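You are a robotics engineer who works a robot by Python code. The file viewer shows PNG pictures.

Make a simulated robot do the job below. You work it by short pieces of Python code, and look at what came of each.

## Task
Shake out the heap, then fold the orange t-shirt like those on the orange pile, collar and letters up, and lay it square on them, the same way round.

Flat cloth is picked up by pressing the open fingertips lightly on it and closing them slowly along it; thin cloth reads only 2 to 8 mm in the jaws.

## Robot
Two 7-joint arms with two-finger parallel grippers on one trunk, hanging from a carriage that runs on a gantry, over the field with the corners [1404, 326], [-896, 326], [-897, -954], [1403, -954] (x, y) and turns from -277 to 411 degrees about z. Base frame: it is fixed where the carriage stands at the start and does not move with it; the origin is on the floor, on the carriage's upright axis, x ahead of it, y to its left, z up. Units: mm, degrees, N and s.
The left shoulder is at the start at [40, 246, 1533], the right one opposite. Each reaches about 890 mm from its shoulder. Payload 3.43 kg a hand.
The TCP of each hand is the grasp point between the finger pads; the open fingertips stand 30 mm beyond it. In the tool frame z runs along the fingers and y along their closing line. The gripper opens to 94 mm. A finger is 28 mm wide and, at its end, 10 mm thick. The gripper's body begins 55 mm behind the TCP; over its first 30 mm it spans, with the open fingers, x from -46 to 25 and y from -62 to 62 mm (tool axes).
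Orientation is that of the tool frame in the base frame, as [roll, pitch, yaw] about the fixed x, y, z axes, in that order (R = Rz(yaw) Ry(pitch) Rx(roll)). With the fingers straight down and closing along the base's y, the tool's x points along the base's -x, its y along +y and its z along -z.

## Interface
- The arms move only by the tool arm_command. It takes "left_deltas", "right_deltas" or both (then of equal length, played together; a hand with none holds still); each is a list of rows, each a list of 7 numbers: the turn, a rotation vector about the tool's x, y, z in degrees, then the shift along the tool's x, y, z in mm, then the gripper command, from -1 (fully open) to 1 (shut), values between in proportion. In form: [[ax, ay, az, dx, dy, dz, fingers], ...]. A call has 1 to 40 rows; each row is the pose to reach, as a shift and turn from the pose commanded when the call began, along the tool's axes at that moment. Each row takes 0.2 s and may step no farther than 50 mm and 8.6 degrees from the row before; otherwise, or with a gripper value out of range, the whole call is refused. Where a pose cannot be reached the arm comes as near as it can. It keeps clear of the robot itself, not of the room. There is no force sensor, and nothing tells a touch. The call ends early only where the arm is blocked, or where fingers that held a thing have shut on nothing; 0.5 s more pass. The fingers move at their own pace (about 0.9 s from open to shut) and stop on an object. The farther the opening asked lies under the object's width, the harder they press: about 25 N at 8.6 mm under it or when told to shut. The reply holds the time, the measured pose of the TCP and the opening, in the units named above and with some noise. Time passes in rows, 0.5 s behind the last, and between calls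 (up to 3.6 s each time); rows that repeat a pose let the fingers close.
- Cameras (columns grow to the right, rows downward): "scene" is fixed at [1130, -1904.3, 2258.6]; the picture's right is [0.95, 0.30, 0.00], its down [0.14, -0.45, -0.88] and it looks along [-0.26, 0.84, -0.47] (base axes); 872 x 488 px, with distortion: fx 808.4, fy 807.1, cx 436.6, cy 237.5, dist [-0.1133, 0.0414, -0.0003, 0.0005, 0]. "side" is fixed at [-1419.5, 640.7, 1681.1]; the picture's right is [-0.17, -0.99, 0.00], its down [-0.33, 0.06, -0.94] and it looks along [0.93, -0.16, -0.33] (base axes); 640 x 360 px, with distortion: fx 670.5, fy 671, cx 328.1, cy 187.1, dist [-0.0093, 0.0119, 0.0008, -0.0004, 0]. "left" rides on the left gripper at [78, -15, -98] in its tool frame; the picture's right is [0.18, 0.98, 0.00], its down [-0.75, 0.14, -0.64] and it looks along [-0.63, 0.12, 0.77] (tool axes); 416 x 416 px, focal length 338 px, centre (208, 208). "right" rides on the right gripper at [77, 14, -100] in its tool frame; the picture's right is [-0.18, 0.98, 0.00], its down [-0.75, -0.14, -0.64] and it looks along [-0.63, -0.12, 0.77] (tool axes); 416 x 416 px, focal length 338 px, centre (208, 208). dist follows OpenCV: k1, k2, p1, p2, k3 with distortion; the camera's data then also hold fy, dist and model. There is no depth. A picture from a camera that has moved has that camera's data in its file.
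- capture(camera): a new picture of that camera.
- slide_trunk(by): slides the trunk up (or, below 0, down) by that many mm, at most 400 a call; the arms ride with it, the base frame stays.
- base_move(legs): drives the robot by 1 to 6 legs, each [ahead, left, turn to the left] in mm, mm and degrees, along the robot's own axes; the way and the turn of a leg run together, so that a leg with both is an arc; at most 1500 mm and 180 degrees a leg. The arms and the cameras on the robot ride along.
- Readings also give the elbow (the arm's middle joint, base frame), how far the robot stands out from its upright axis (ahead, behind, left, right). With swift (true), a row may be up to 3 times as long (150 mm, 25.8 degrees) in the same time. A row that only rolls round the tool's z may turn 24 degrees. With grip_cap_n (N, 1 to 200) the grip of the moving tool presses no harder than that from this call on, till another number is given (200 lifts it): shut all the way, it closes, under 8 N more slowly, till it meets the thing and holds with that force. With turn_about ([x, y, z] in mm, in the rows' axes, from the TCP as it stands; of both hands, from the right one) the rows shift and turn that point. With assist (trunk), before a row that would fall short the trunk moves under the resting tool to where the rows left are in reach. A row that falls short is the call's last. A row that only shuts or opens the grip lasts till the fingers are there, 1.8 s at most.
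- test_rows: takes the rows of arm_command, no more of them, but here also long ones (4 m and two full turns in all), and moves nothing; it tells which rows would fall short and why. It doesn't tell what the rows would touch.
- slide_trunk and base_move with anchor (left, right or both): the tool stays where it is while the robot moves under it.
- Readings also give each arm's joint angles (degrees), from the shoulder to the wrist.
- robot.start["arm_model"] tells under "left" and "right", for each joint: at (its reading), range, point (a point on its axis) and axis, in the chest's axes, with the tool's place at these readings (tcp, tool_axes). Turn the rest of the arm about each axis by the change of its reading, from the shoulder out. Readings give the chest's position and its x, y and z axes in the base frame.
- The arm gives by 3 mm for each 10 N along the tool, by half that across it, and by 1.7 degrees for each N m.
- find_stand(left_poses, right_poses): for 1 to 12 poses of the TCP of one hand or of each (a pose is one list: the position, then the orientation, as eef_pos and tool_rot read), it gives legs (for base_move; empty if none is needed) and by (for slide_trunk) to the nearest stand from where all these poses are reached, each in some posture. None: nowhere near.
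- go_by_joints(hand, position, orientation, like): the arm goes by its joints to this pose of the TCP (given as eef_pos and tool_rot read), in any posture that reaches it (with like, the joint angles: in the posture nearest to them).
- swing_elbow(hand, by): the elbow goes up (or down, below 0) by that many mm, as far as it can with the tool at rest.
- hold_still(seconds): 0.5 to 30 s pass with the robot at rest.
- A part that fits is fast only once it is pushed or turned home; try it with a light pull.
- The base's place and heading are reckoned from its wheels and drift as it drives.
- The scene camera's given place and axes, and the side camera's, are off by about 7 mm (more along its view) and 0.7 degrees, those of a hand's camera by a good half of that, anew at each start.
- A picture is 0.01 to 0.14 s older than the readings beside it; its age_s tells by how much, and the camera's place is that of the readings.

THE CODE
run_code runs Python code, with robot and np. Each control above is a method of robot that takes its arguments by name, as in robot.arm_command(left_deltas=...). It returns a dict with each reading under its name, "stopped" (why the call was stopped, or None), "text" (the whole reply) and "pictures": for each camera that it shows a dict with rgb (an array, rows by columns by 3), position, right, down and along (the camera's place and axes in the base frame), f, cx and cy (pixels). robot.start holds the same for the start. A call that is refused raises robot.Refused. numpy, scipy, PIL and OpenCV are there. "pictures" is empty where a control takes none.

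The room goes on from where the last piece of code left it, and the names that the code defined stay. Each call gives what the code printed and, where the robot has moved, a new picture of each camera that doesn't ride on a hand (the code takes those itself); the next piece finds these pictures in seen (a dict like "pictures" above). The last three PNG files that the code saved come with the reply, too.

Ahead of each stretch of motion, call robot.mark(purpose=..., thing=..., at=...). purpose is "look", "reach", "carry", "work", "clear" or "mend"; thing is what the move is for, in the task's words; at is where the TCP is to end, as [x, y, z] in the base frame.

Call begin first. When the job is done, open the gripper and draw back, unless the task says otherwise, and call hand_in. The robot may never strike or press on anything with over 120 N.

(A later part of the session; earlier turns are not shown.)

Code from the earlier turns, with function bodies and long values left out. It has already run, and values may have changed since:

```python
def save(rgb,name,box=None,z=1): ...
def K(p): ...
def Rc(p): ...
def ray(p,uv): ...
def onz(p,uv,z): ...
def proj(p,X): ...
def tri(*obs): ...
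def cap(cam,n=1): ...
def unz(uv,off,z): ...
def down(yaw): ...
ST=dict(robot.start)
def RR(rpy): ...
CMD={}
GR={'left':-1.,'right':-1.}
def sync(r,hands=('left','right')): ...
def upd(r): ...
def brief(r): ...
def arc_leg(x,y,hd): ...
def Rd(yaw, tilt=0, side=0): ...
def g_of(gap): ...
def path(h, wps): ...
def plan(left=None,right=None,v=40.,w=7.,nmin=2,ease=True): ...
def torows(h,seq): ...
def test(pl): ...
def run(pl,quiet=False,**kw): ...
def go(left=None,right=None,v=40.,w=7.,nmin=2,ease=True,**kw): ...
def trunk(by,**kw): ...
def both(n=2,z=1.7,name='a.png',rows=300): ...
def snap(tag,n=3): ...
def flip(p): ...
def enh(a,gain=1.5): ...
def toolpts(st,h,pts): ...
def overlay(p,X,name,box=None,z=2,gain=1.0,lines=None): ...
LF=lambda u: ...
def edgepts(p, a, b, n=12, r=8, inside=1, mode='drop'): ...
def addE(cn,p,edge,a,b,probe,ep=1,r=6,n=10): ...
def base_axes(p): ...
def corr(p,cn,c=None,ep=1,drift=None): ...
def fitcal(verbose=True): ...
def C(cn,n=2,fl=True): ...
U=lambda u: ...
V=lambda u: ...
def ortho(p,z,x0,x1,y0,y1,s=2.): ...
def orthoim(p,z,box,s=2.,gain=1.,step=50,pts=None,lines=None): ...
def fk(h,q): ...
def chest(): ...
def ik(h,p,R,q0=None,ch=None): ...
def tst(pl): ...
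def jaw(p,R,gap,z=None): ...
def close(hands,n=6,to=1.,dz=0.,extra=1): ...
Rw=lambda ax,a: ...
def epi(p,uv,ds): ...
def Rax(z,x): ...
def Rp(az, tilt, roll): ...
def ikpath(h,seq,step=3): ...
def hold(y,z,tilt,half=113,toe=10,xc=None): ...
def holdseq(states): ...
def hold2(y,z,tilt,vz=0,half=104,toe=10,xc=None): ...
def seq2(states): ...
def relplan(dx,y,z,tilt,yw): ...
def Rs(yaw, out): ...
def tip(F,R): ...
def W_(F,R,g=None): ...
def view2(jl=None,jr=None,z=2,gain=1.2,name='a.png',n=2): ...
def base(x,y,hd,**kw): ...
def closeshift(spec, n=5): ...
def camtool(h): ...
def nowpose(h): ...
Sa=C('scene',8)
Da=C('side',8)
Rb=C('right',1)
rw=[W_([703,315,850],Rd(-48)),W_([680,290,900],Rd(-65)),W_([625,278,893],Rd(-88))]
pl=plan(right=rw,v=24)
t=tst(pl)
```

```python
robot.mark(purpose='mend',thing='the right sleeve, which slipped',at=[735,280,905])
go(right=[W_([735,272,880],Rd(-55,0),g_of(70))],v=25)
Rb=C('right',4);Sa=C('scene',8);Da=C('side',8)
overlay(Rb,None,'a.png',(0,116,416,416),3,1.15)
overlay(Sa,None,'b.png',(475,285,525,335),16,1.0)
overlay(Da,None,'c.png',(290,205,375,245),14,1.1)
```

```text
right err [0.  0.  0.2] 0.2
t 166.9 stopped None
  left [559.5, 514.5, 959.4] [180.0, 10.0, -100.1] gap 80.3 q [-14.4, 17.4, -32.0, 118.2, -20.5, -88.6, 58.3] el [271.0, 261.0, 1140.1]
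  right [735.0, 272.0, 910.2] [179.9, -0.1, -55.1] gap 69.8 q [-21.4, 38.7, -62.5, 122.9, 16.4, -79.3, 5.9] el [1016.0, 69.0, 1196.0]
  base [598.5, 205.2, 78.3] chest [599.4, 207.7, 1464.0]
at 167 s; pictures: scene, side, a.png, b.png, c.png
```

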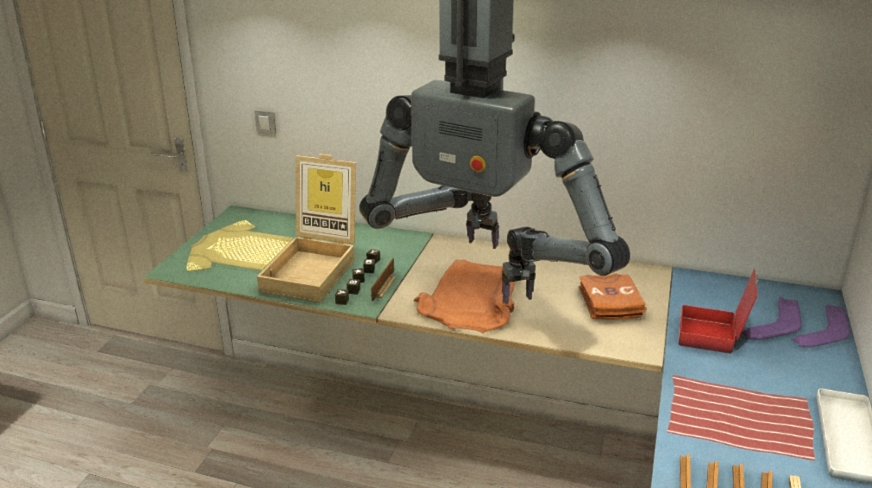

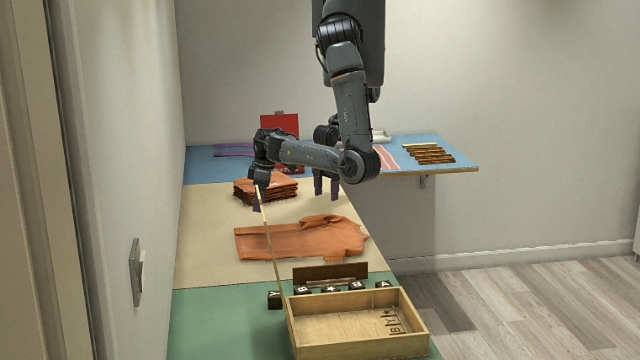

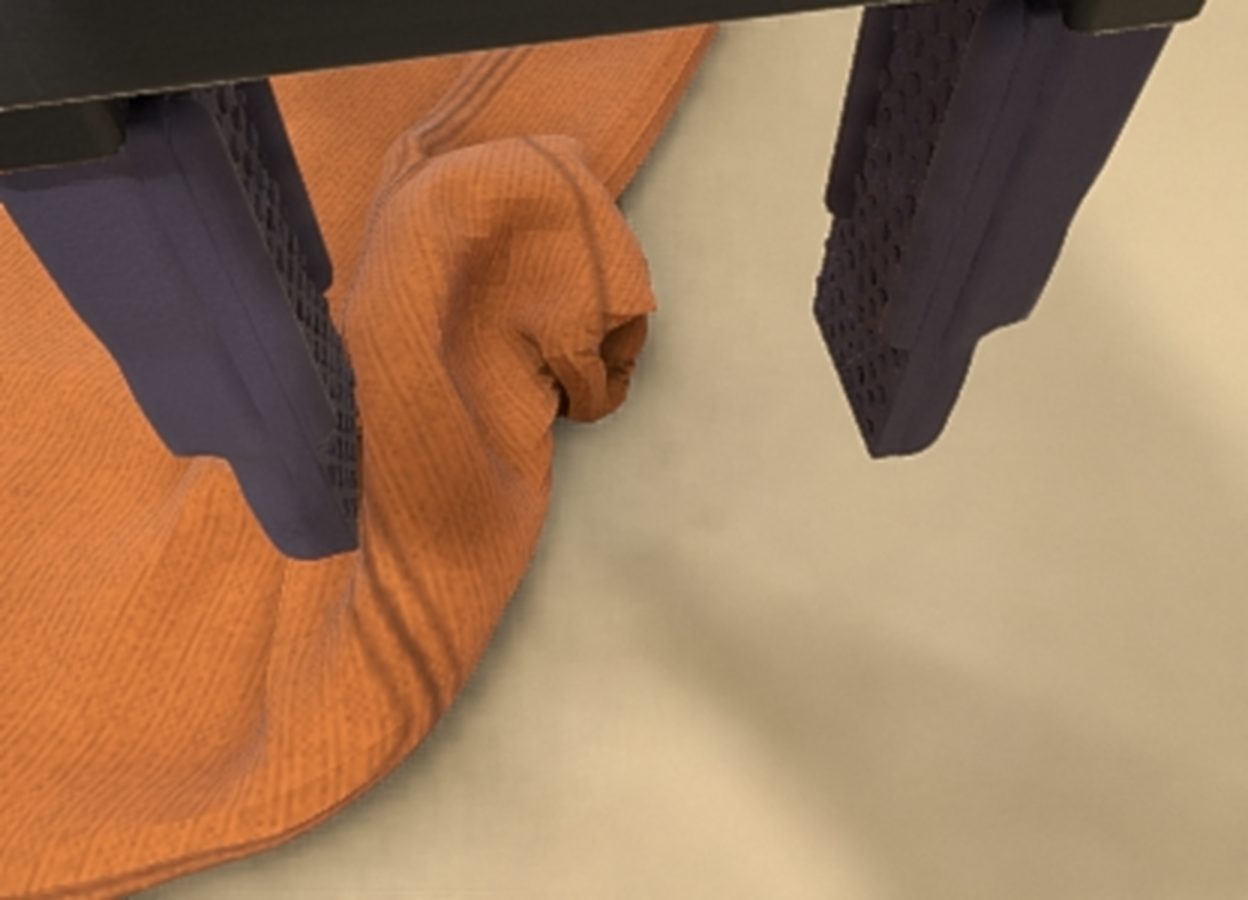

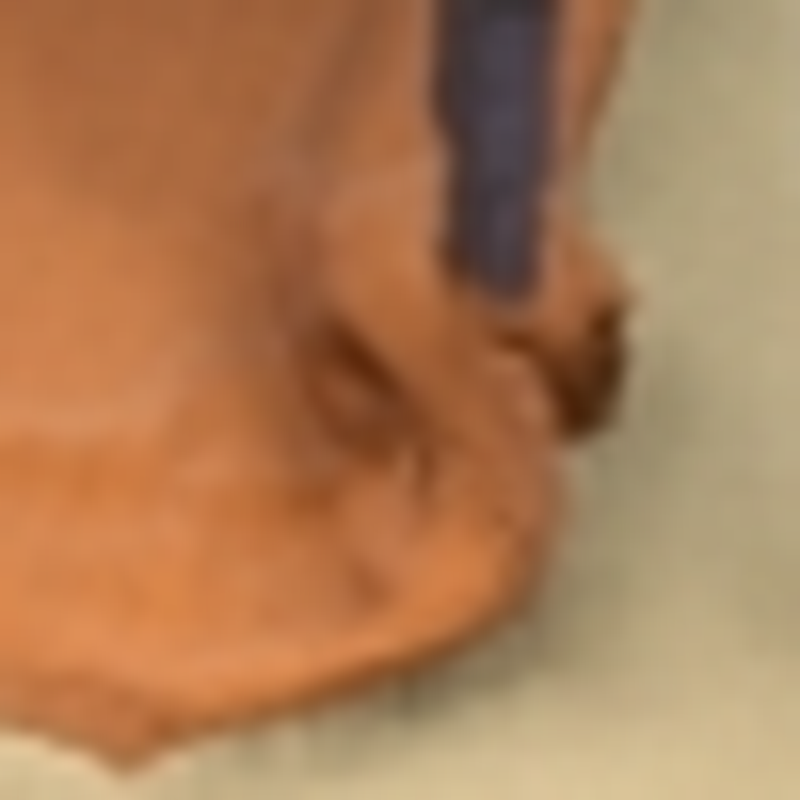

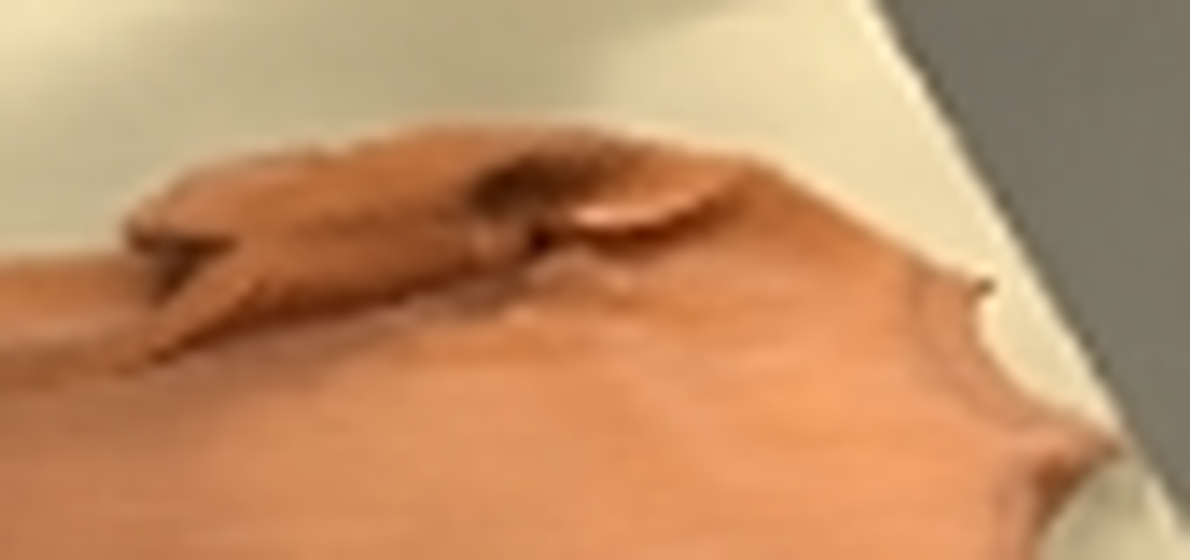

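```python
orthoim(Rb,822,(620,760,200,400),4,1.15,20).save('c.png')
Rg=Rd(-88)
go(right=[W_([697,288,850],Rg,g_of(48)),W_([697,288,818],Rg),W_([713,288,805],Rg)],v=[30,18,9])
Rb1=C('right',1)
overlay(Rb1,None,'a.png',(0,116,416,416),2.5,1.2)
Sa=C('scene',3)
overlay(Sa,None,'b.png',(465,275,535,335),10,1.0)
```

```text
right err [-0.5 -0.1  1.3] 0.3
t 169.5 stopped None
  left [559.4, 514.6, 959.3] [180.0, 10.0, -100.1] gap 80.3 q [-14.4, 17.5, -32.0, 118.1, -20.5, -88.6, 58.3] el [271.0, 261.0, 1140.1]
  right [712.5, 287.9, 836.3] [179.7, 0.1, -87.9] gap 47.1 q [-25.6, 25.2, -54.6, 106.4, 21.9, -70.2, 23.3] el [942.0, 53.0, 1170.0]
  base [598.5, 205.2, 78.3] chest [599.4, 207.7, 1464.0]
at 170 s; pictures: scene, side, c.png, a.png, b.png
```

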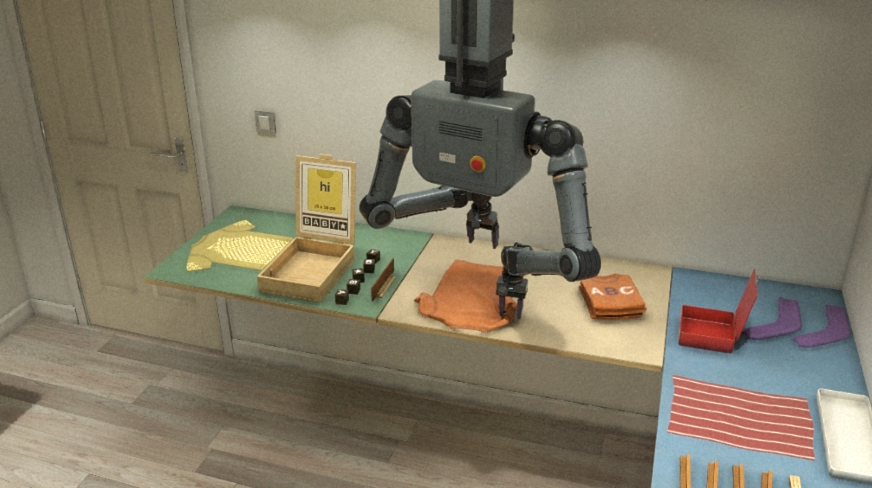

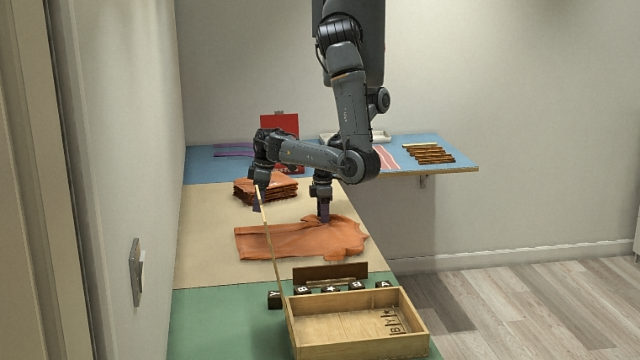

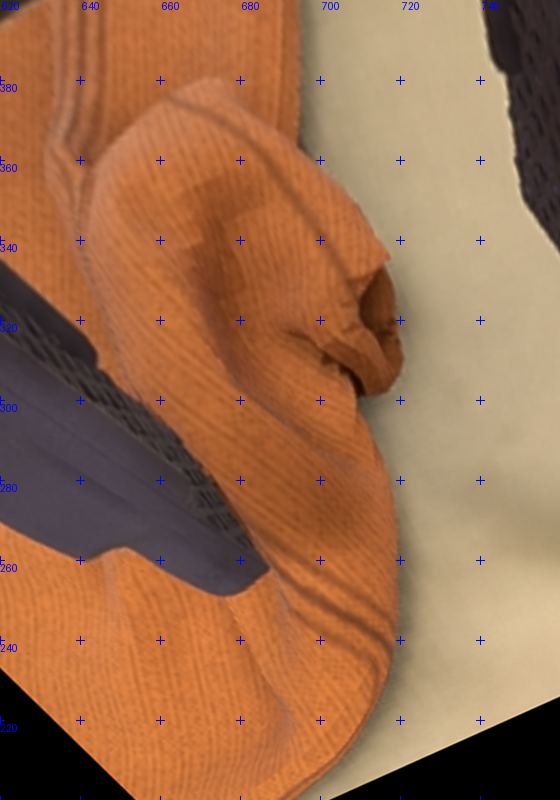

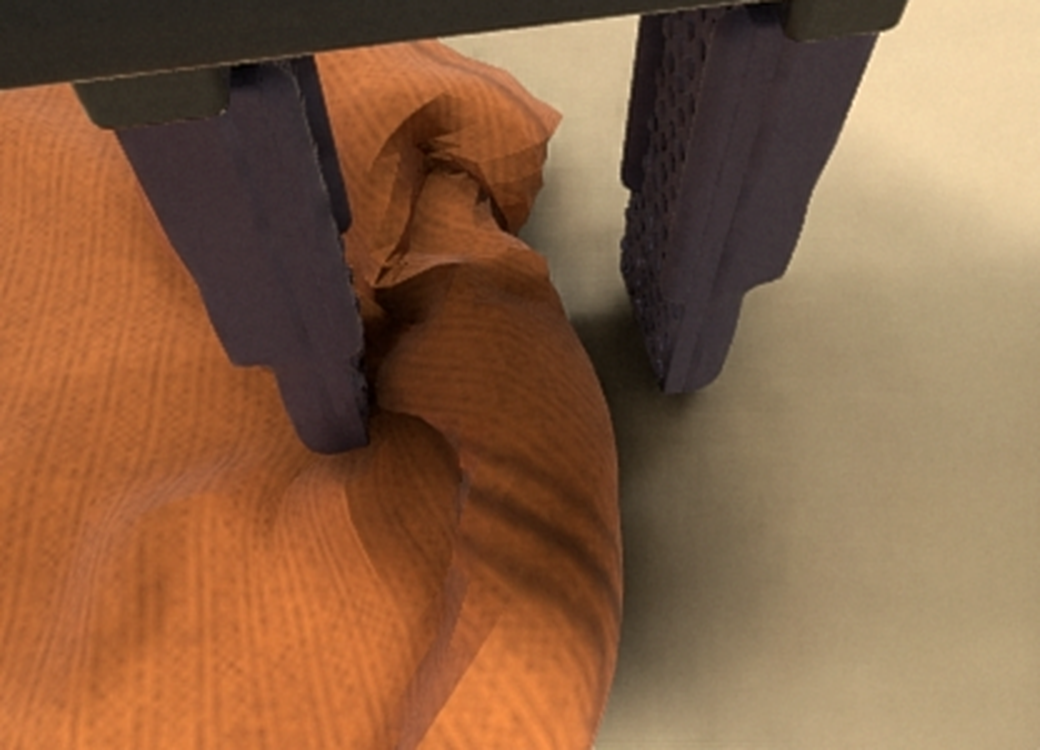

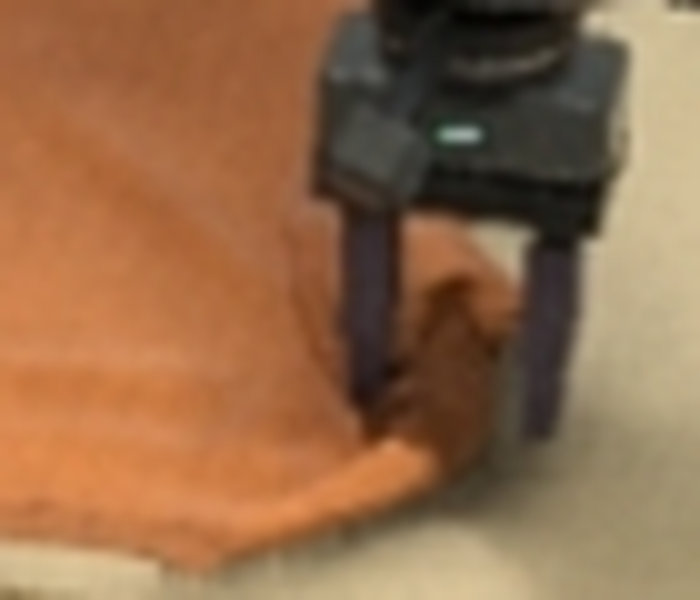

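```python
go(right=[W_([724,284,810],Rg,g_of(44))],v=6,quiet=True)
Rb1=C('right',1)
p,R=CMD['right']; g0=GR['right']
run({'right':[(p+[-2*(i+1)/5,0,-3*(i+1)/5],R,g0+(1-g0)*(i+1)/5) for i in range(5)]+[(p+[-2,0,-3],R,1.)]*2},grip_cap_n=12)
Rb2=C('right',1)
save(np.clip(np.hstack([Rb1['rgb'][116:],Rb2['rgb'][116:]])*1.25,0,255),'a.png',None,2)
```

```text
right err [0.3 0.4 0.7] 0.3
t 174.4 stopped None
  left [559.5, 514.4, 959.4] [180.0, 10.0, -100.1] gap 80.3 q [-14.4, 17.5, -32.0, 118.2, -20.5, -88.6, 58.3] el [271.0, 261.0, 1140.1]
  right [722.3, 284.4, 837.7] [-180.0, -0.3, -87.9] gap 4.3 q [-26.9, 26.0, -52.7, 107.4, 20.7, -70.2, 23.1] el [946.0, 46.0, 1174.0]
  base [598.5, 205.2, 78.3] chest [599.4, 207.6, 1464.0]
at 175 s; pictures: scene, side, a.png
```

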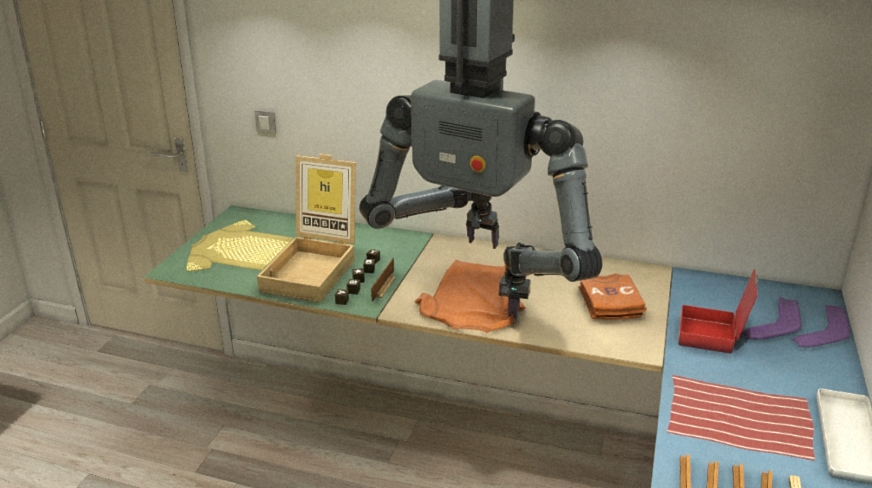

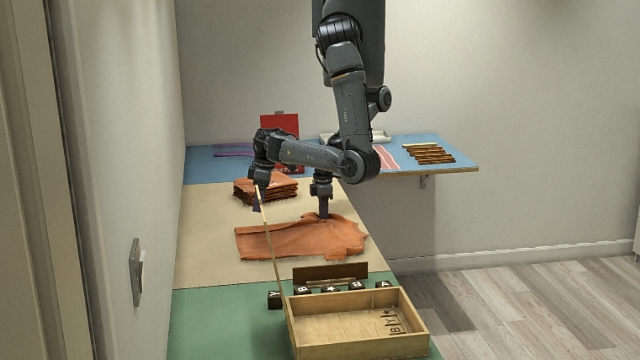

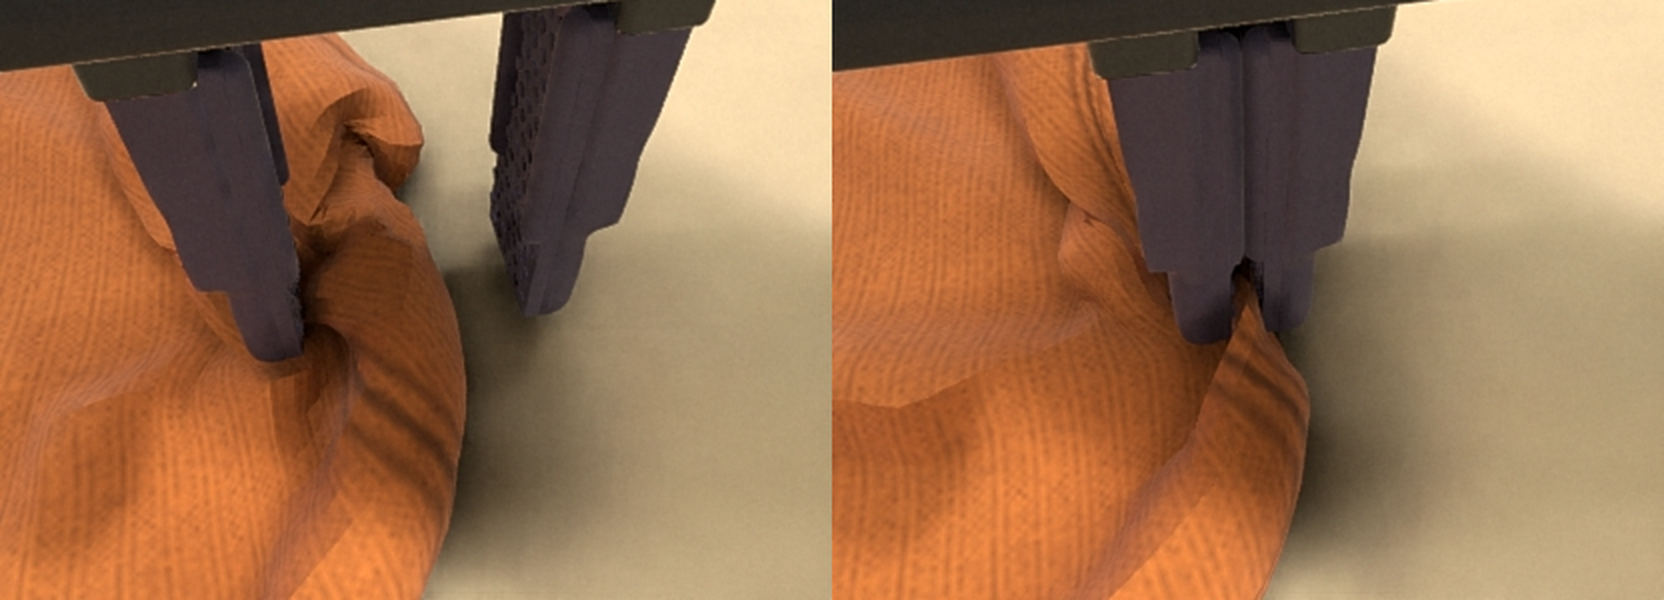

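```python
robot.mark(purpose='work',thing='fold the right sleeve in',at=[620,242,860])
rw=[W_([712,274,848],Rd(-82)),W_([675,260,872],Rd(-58)),W_([645,252,866],Rd(-30))]
pl=plan(right=rw,v=18,w=7); t=tst(pl); print(t[:200])
if 'every row' in t:
    run(pl)
    Rb2=C('right',1)
    overlay(Rb2,None,'a.png',(0,116,416,416),2,1.2)
    Sa=C('scene',3);Da=C('side',3)
    overlay(Sa,None,'b.png',(400,250,555,340),8,1.0,lines=[[[677,170,810],[677,600,810]]]);overlay(Da,None,'c.png',(215,180,385,275),7,1.05)
```

```text
every row is in reach
right err [ 5.1  4.7 -3.4] 0.9
t 177.5 stopped None
  left [560.6, 515.7, 959.7] [180.0, 10.1, -100.1] gap 80.3 q [-14.4, 17.5, -32.0, 118.2, -20.5, -88.6, 58.3] el [271.0, 261.0, 1140.1]
  right [650.1, 256.7, 892.6] [-179.2, -0.4, -29.8] gap 3.7 q [-1.2, 30.2, -89.3, 113.5, 13.7, -83.8, 3.7] el [987.0, 160.0, 1155.0]
  base [598.5, 205.2, 78.3] chest [600.2, 208.4, 1464.0]
at 178 s; pictures: scene, side, a.png, b.png, c.png
```

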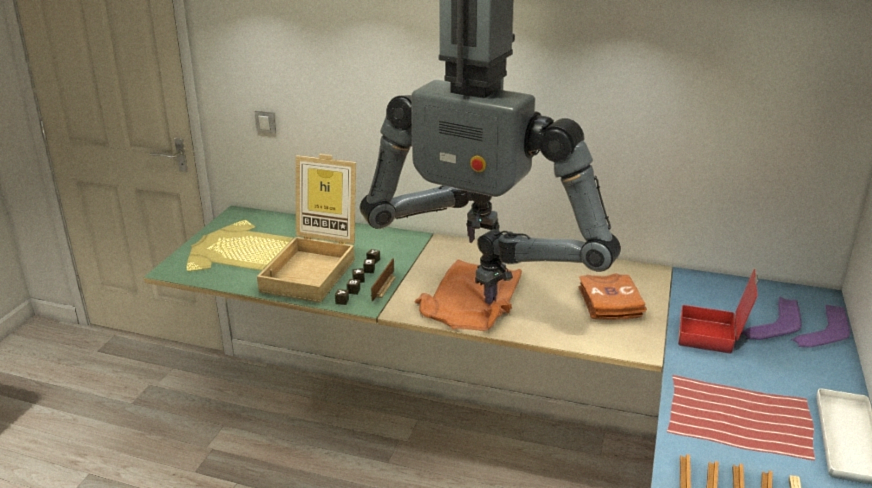

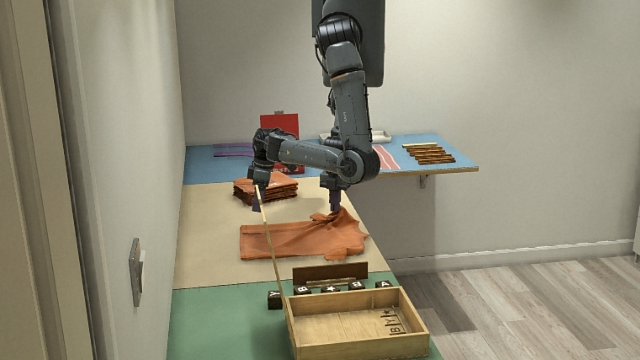

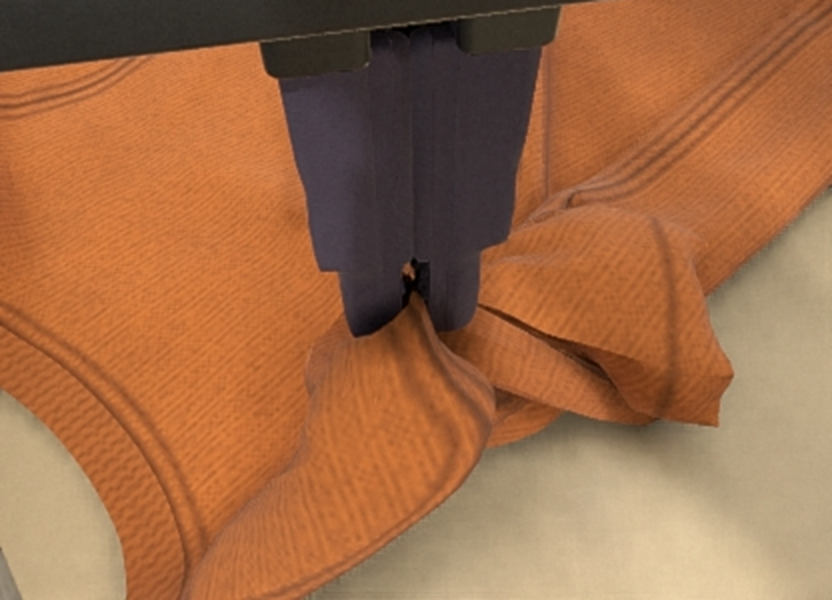

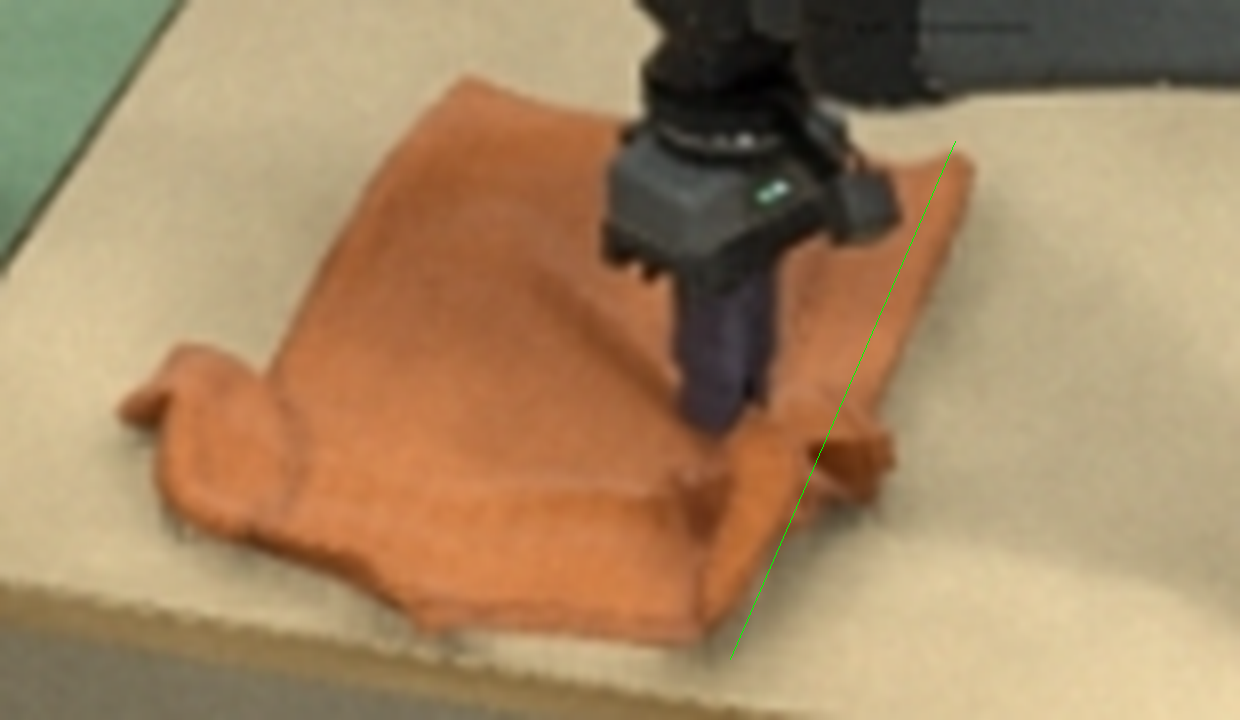

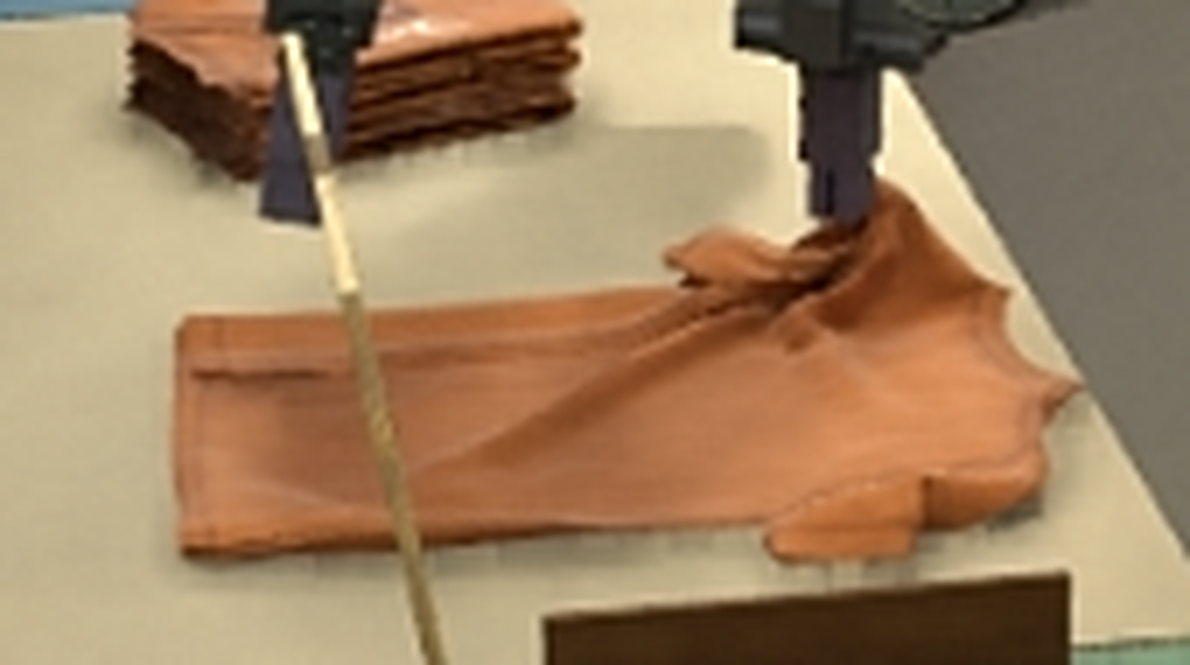

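```python
robot.mark(purpose='mend',thing='the right sleeve, laid out again',at=[740,268,852])
go(right=[W_([700,262,862],Rd(-38)),W_([738,270,845],Rd(-42)),W_([738,268,824],Rd(-42))],v=20,quiet=True)
p,R=CMD['right']
pl=plan(right=[(p+[0,0,45],R,g_of(40)),W_([770,250,915],Rd(-65),g_of(80))],v=[20,35])
pl['right']=[(p,R,g_of(34))]+[(a,b,min(c,g_of(34))) for a,b,c in pl['right']]
run(pl)
Rb=C('right',3)
overlay(Rb,None,'a.png',(0,116,416,416),3,1.15)
Sa=C('scene',4);Da=C('side',4)
overlay(Sa,None,'b.png',(400,250,555,340),8,1.0);overlay(Da,None,'c.png',(215,180,385,275),7,1.05)
```

```text
right err [0.3 0.1 0.4] 0.1
t 182.2 stopped None
  left [559.5, 514.7, 959.5] [180.0, 10.0, -100.1] gap 80.3 q [-14.3, 17.4, -32.0, 118.2, -20.5, -88.6, 58.2] el [271.0, 261.0, 1140.1]
  right [770.3, 250.1, 945.4] [-180.0, 0.1, -65.1] gap 80.3 q [-26.8, 46.9, -60.6, 131.8, 21.7, -78.7, 12.2] el [1052.0, 51.0, 1233.0]
  base [599.5, 211.6, 78.1] chest [599.4, 207.6, 1464.0]
at 182 s; pictures: scene, side, a.png, b.png, c.png
```

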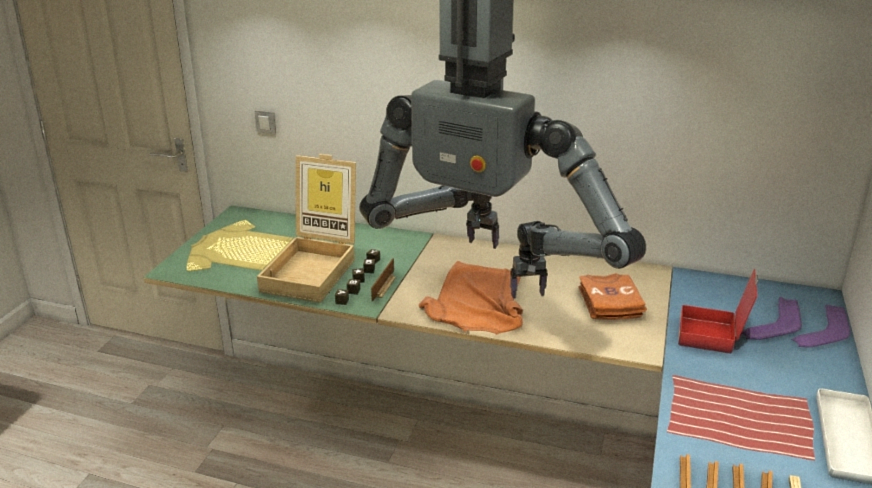

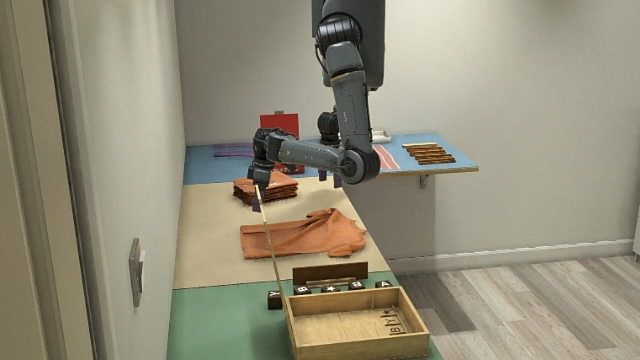

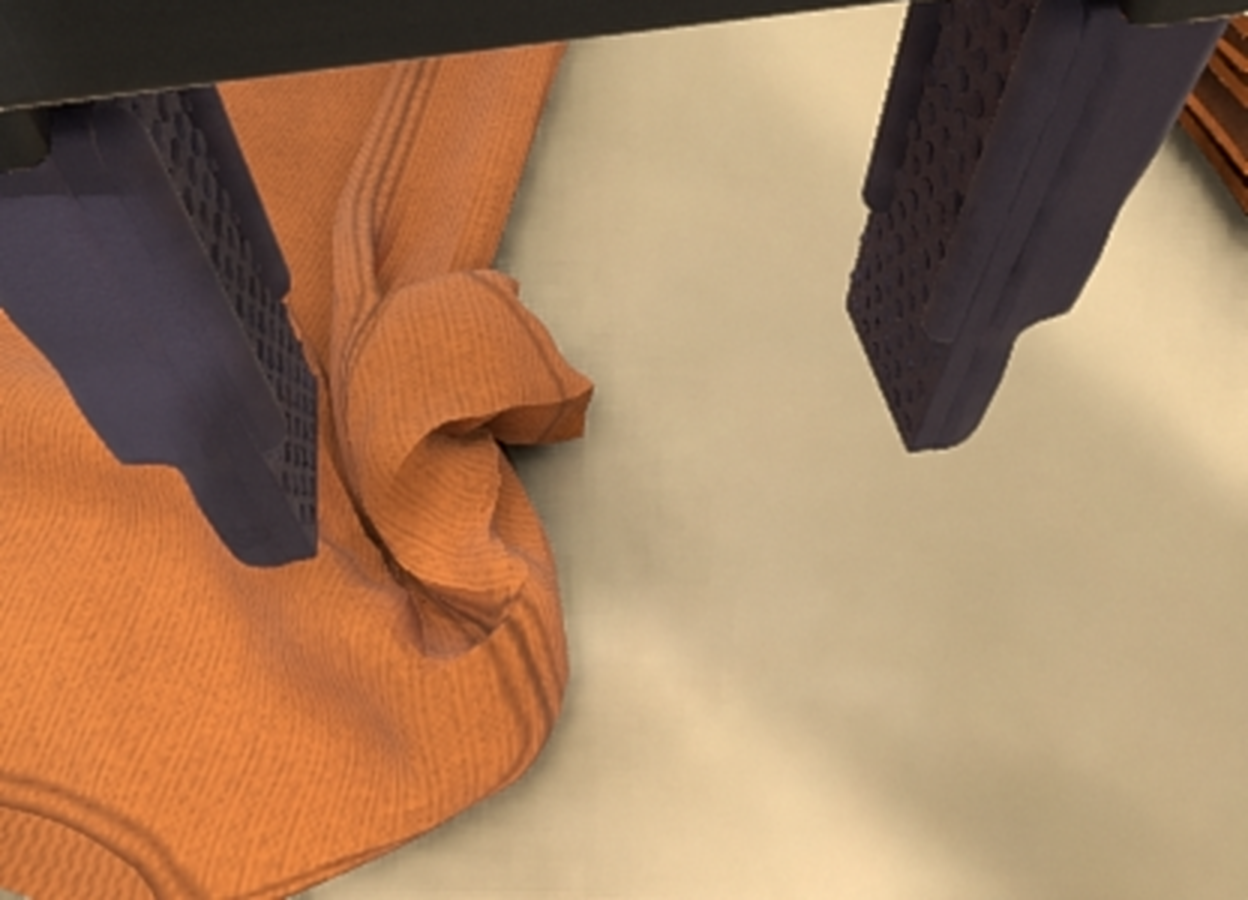

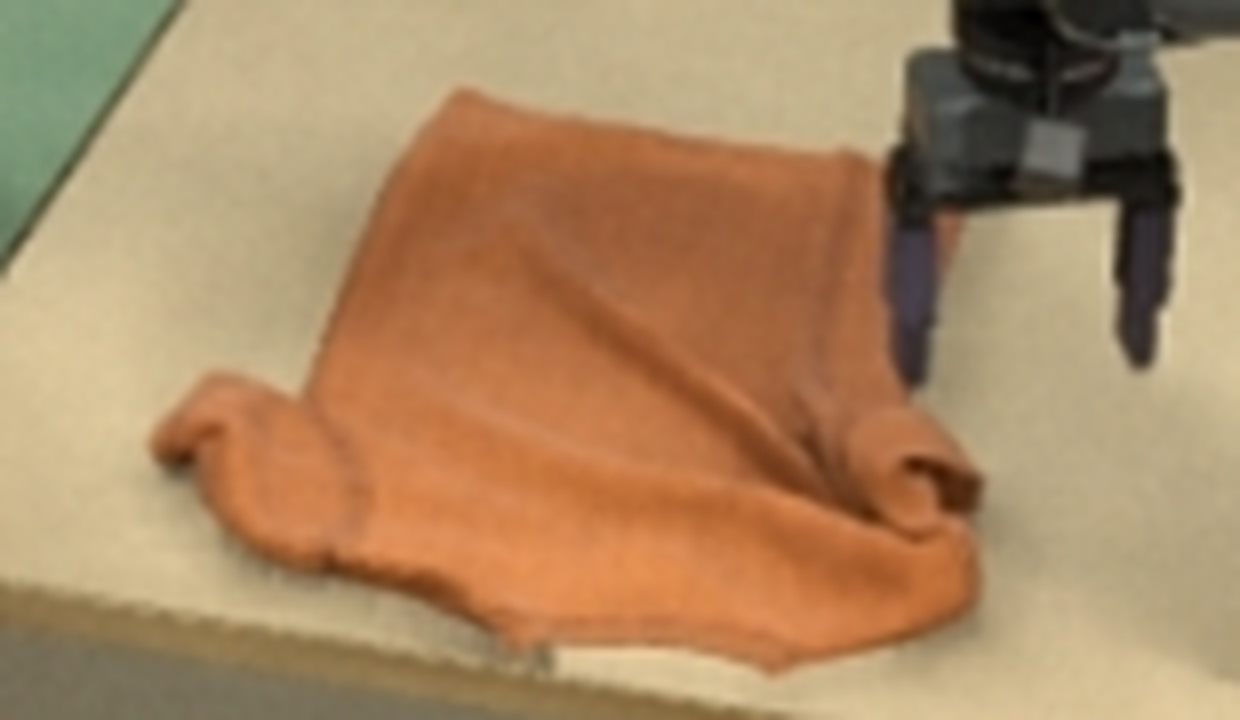

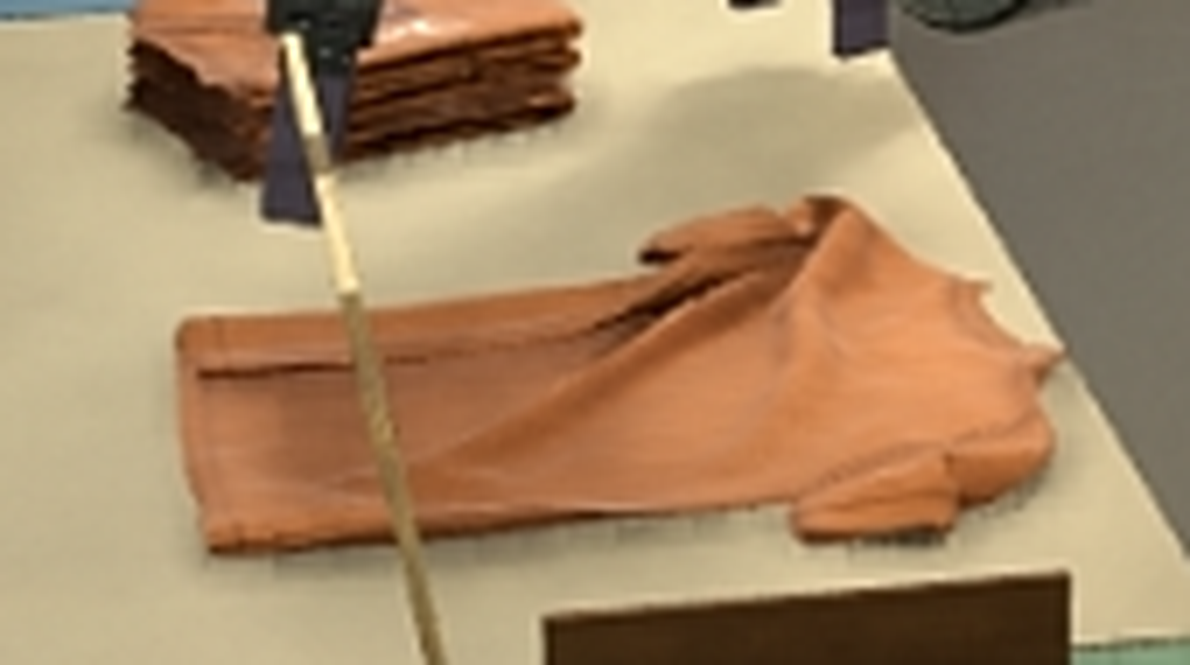

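```python
robot.mark(purpose='mend',thing='the wrinkled orange t-shirt, to be laid afresh',at=[720,190,900])
trunk(69)
base(592,15,90)
Sa=C('scene',4);Da=C('side',4);La=C('left',2);Ra=C('right',2)
orthoim(Sa,810,(350,850,120,640),2,1.).save('a.png')
save(np.clip(np.hstack([La['rgb'][116:],Ra['rgb'][116:]])*1.1,0,255),'b.png',None,2)
```

```text
t 183.6 stopped None
  left [559.4, 514.7, 1028.0] [180.0, 10.0, -100.1] gap 80.3 q [-14.3, 17.4, -31.9, 118.0, -21.0, -88.5, 58.6] el [272.0, 261.0, 1209.0]
  right [770.3, 250.2, 1013.2] [-179.9, 0.1, -65.0] gap 80.3 q [-26.6, 46.8, -61.0, 131.5, 22.9, -78.4, 11.2] el [1051.1, 51.0, 1301.0]
  base [599.4, 211.5, 78.2] chest [599.5, 207.6, 1533.5]
t 185.5 stopped None
  left [489.2, 303.5, 1028.3] [180.0, 10.0, -88.3] gap 80.3 q [-14.4, 17.4, -31.8, 118.0, -21.0, -88.5, 58.6] el [260.0, -4.0, 1209.0]
  right [749.6, 88.1, 1013.9] [-180.0, 0.1, -53.2] gap 80.3 q [-26.5, 46.8, -61.2, 131.6, 22.9, -78.5, 11.2] el [1066.0, -48.0, 1301.0]
  base [591.2, 9.5, 90.0] chest [591.5, 11.2, 1533.5]
at 186 s; pictures: scene, side, a.png, b.png
```

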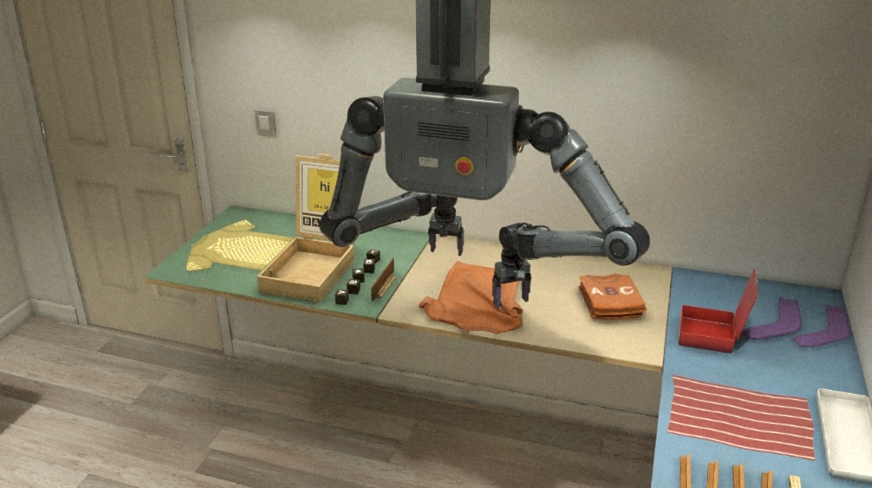

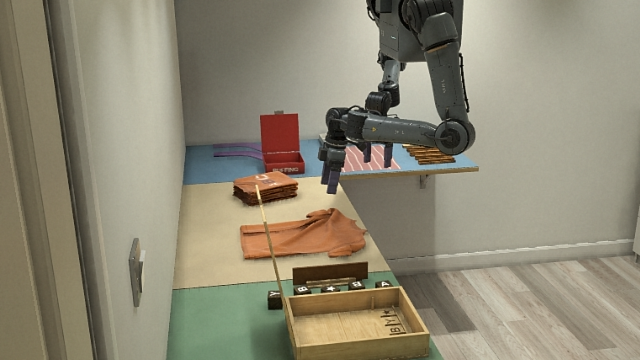

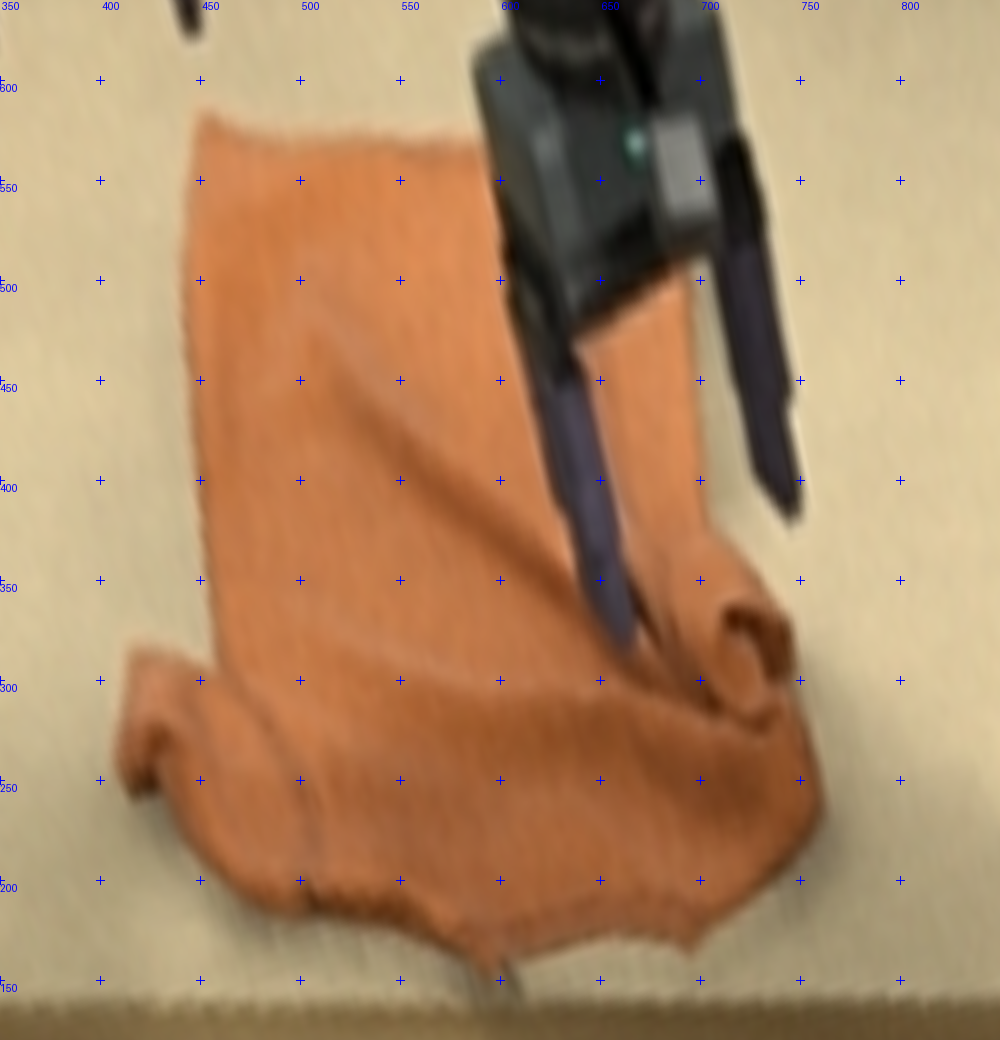

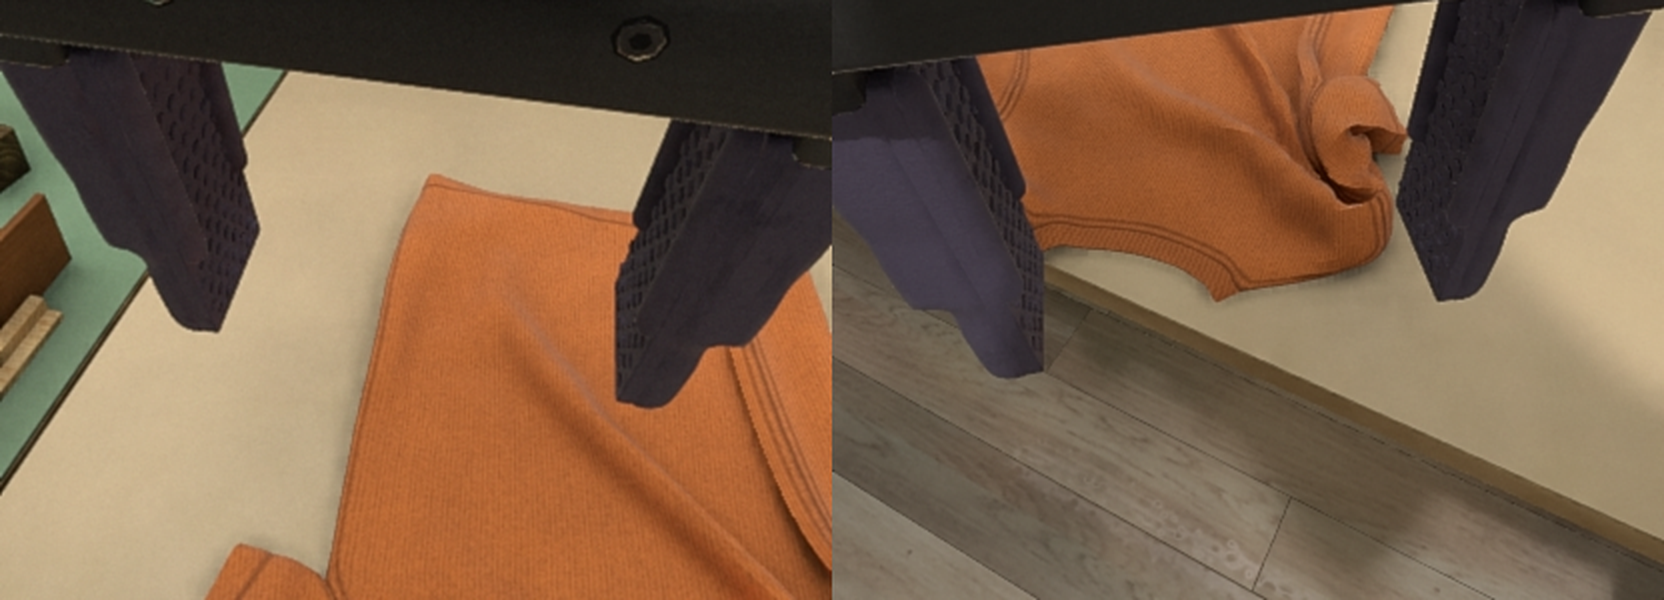

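```python
orthoim(Ra,812,(560,800,130,350),3,1.1,20).save('c.png')
def scoopR(h,az,tilt):
    return Rw('z',az-90)*Rw('x',tilt)*Rd(180 if h=='left' else 0)
def lowtip(h,P,R,gap):
    # TCP that puts the lower finger's inner tip edge at P
    y=R.apply([0,1,0]); sg=-1 if y[2]>0 else 1
    return np.array(P,float)-R.apply([0,sg*gap/2,30])
RLs=scoopR('left',78,45); RRs=scoopR('right',132,45)
EL=np.array([488,181,809.]); ER=np.array([742,205,809.])
aL=np.array([np.cos(np.radians(78)),np.sin(np.radians(78)),0]); aR=np.array([np.cos(np.radians(132)),np.sin(np.radians(132)),0])
lw=[([478,215,960],Rw('x',22)*Rd(-130),g_of(50)),(lowtip('left',EL-aL*22+[0,0,14],RLs,32),RLs,g_of(32))]
rw=[([775,110,950],Rw('z',20)*Rw('x',22)*Rd(-25),g_of(50)),(lowtip('right',ER-aR*22+[0,0,14],RRs,32),RRs,g_of(32))]
pl=plan(left=lw,right=rw,w=8.3); t=tst(pl); print(t[:400]); ikpath('left',pl['left'],4); ikpath('right',pl['right'],4)
```

```text
left hand would fall short: row 11, 12, 13, 14, 15, 16 (row 11: joint 3 at its end (1 is at the shoulder); short by 3.0 mm and 1.0 degrees; another posture of the arm reaches the last pose; with assist the robot looks for a place from which the rows are in reach)
left 0 [ 488.  295. 1023.] [-14.  21. -35. 118. -21. -87.  60.] 0.0 [2.410e+02 1.000e+00 1.214e+03]
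left 4 [480. 240. 984.] [ 18.  42. -87. 118.  -8. -77.  69.] 0.0 [ 141.  137. 1275.]
left 8 [478. 198. 939.] [  53.   19. -140.  110.  -19.  -79.  102.] 0.4 [ 256.  299. 1317.]
left 12 [479. 165. 889.] [  39.   -1. -146.   89.  -72.  -90.  137.] 12.6 [ 370.  246. 1255.]
left 15 [481. 150. 856.] [  28.   -4. -146.   73.  -83.  -99.  131.] 31.6 [ 384.  188. 1224.]
right 0 [ 753.   89. 1009.] [-20.  50. -69. 131.  25. -77.  12.] 0.0 [1078.  -21. 1304.]
right 4 [772. 100. 972.] [ -2.  53. -97. 123.  49. -59. -20.] 0.0 [1089.   38. 1304.]
right 8 [775. 120. 931.] [   2.   52. -103.  112.   48.  -40.  -35.] 0.0 [1087.   51. 1302.]
right 12 [771. 154. 885.] [   7.   49. -107.   97.   44.  -22.  -44.] 0.0 [1072.   72. 1288.]
right 15 [763. 181. 856.] [  11.   44. -109.   85.   42.  -10.  -48.] 0.0 [1053.   90. 1273.]
at 186 s; pictures: scene, side, c.png
```

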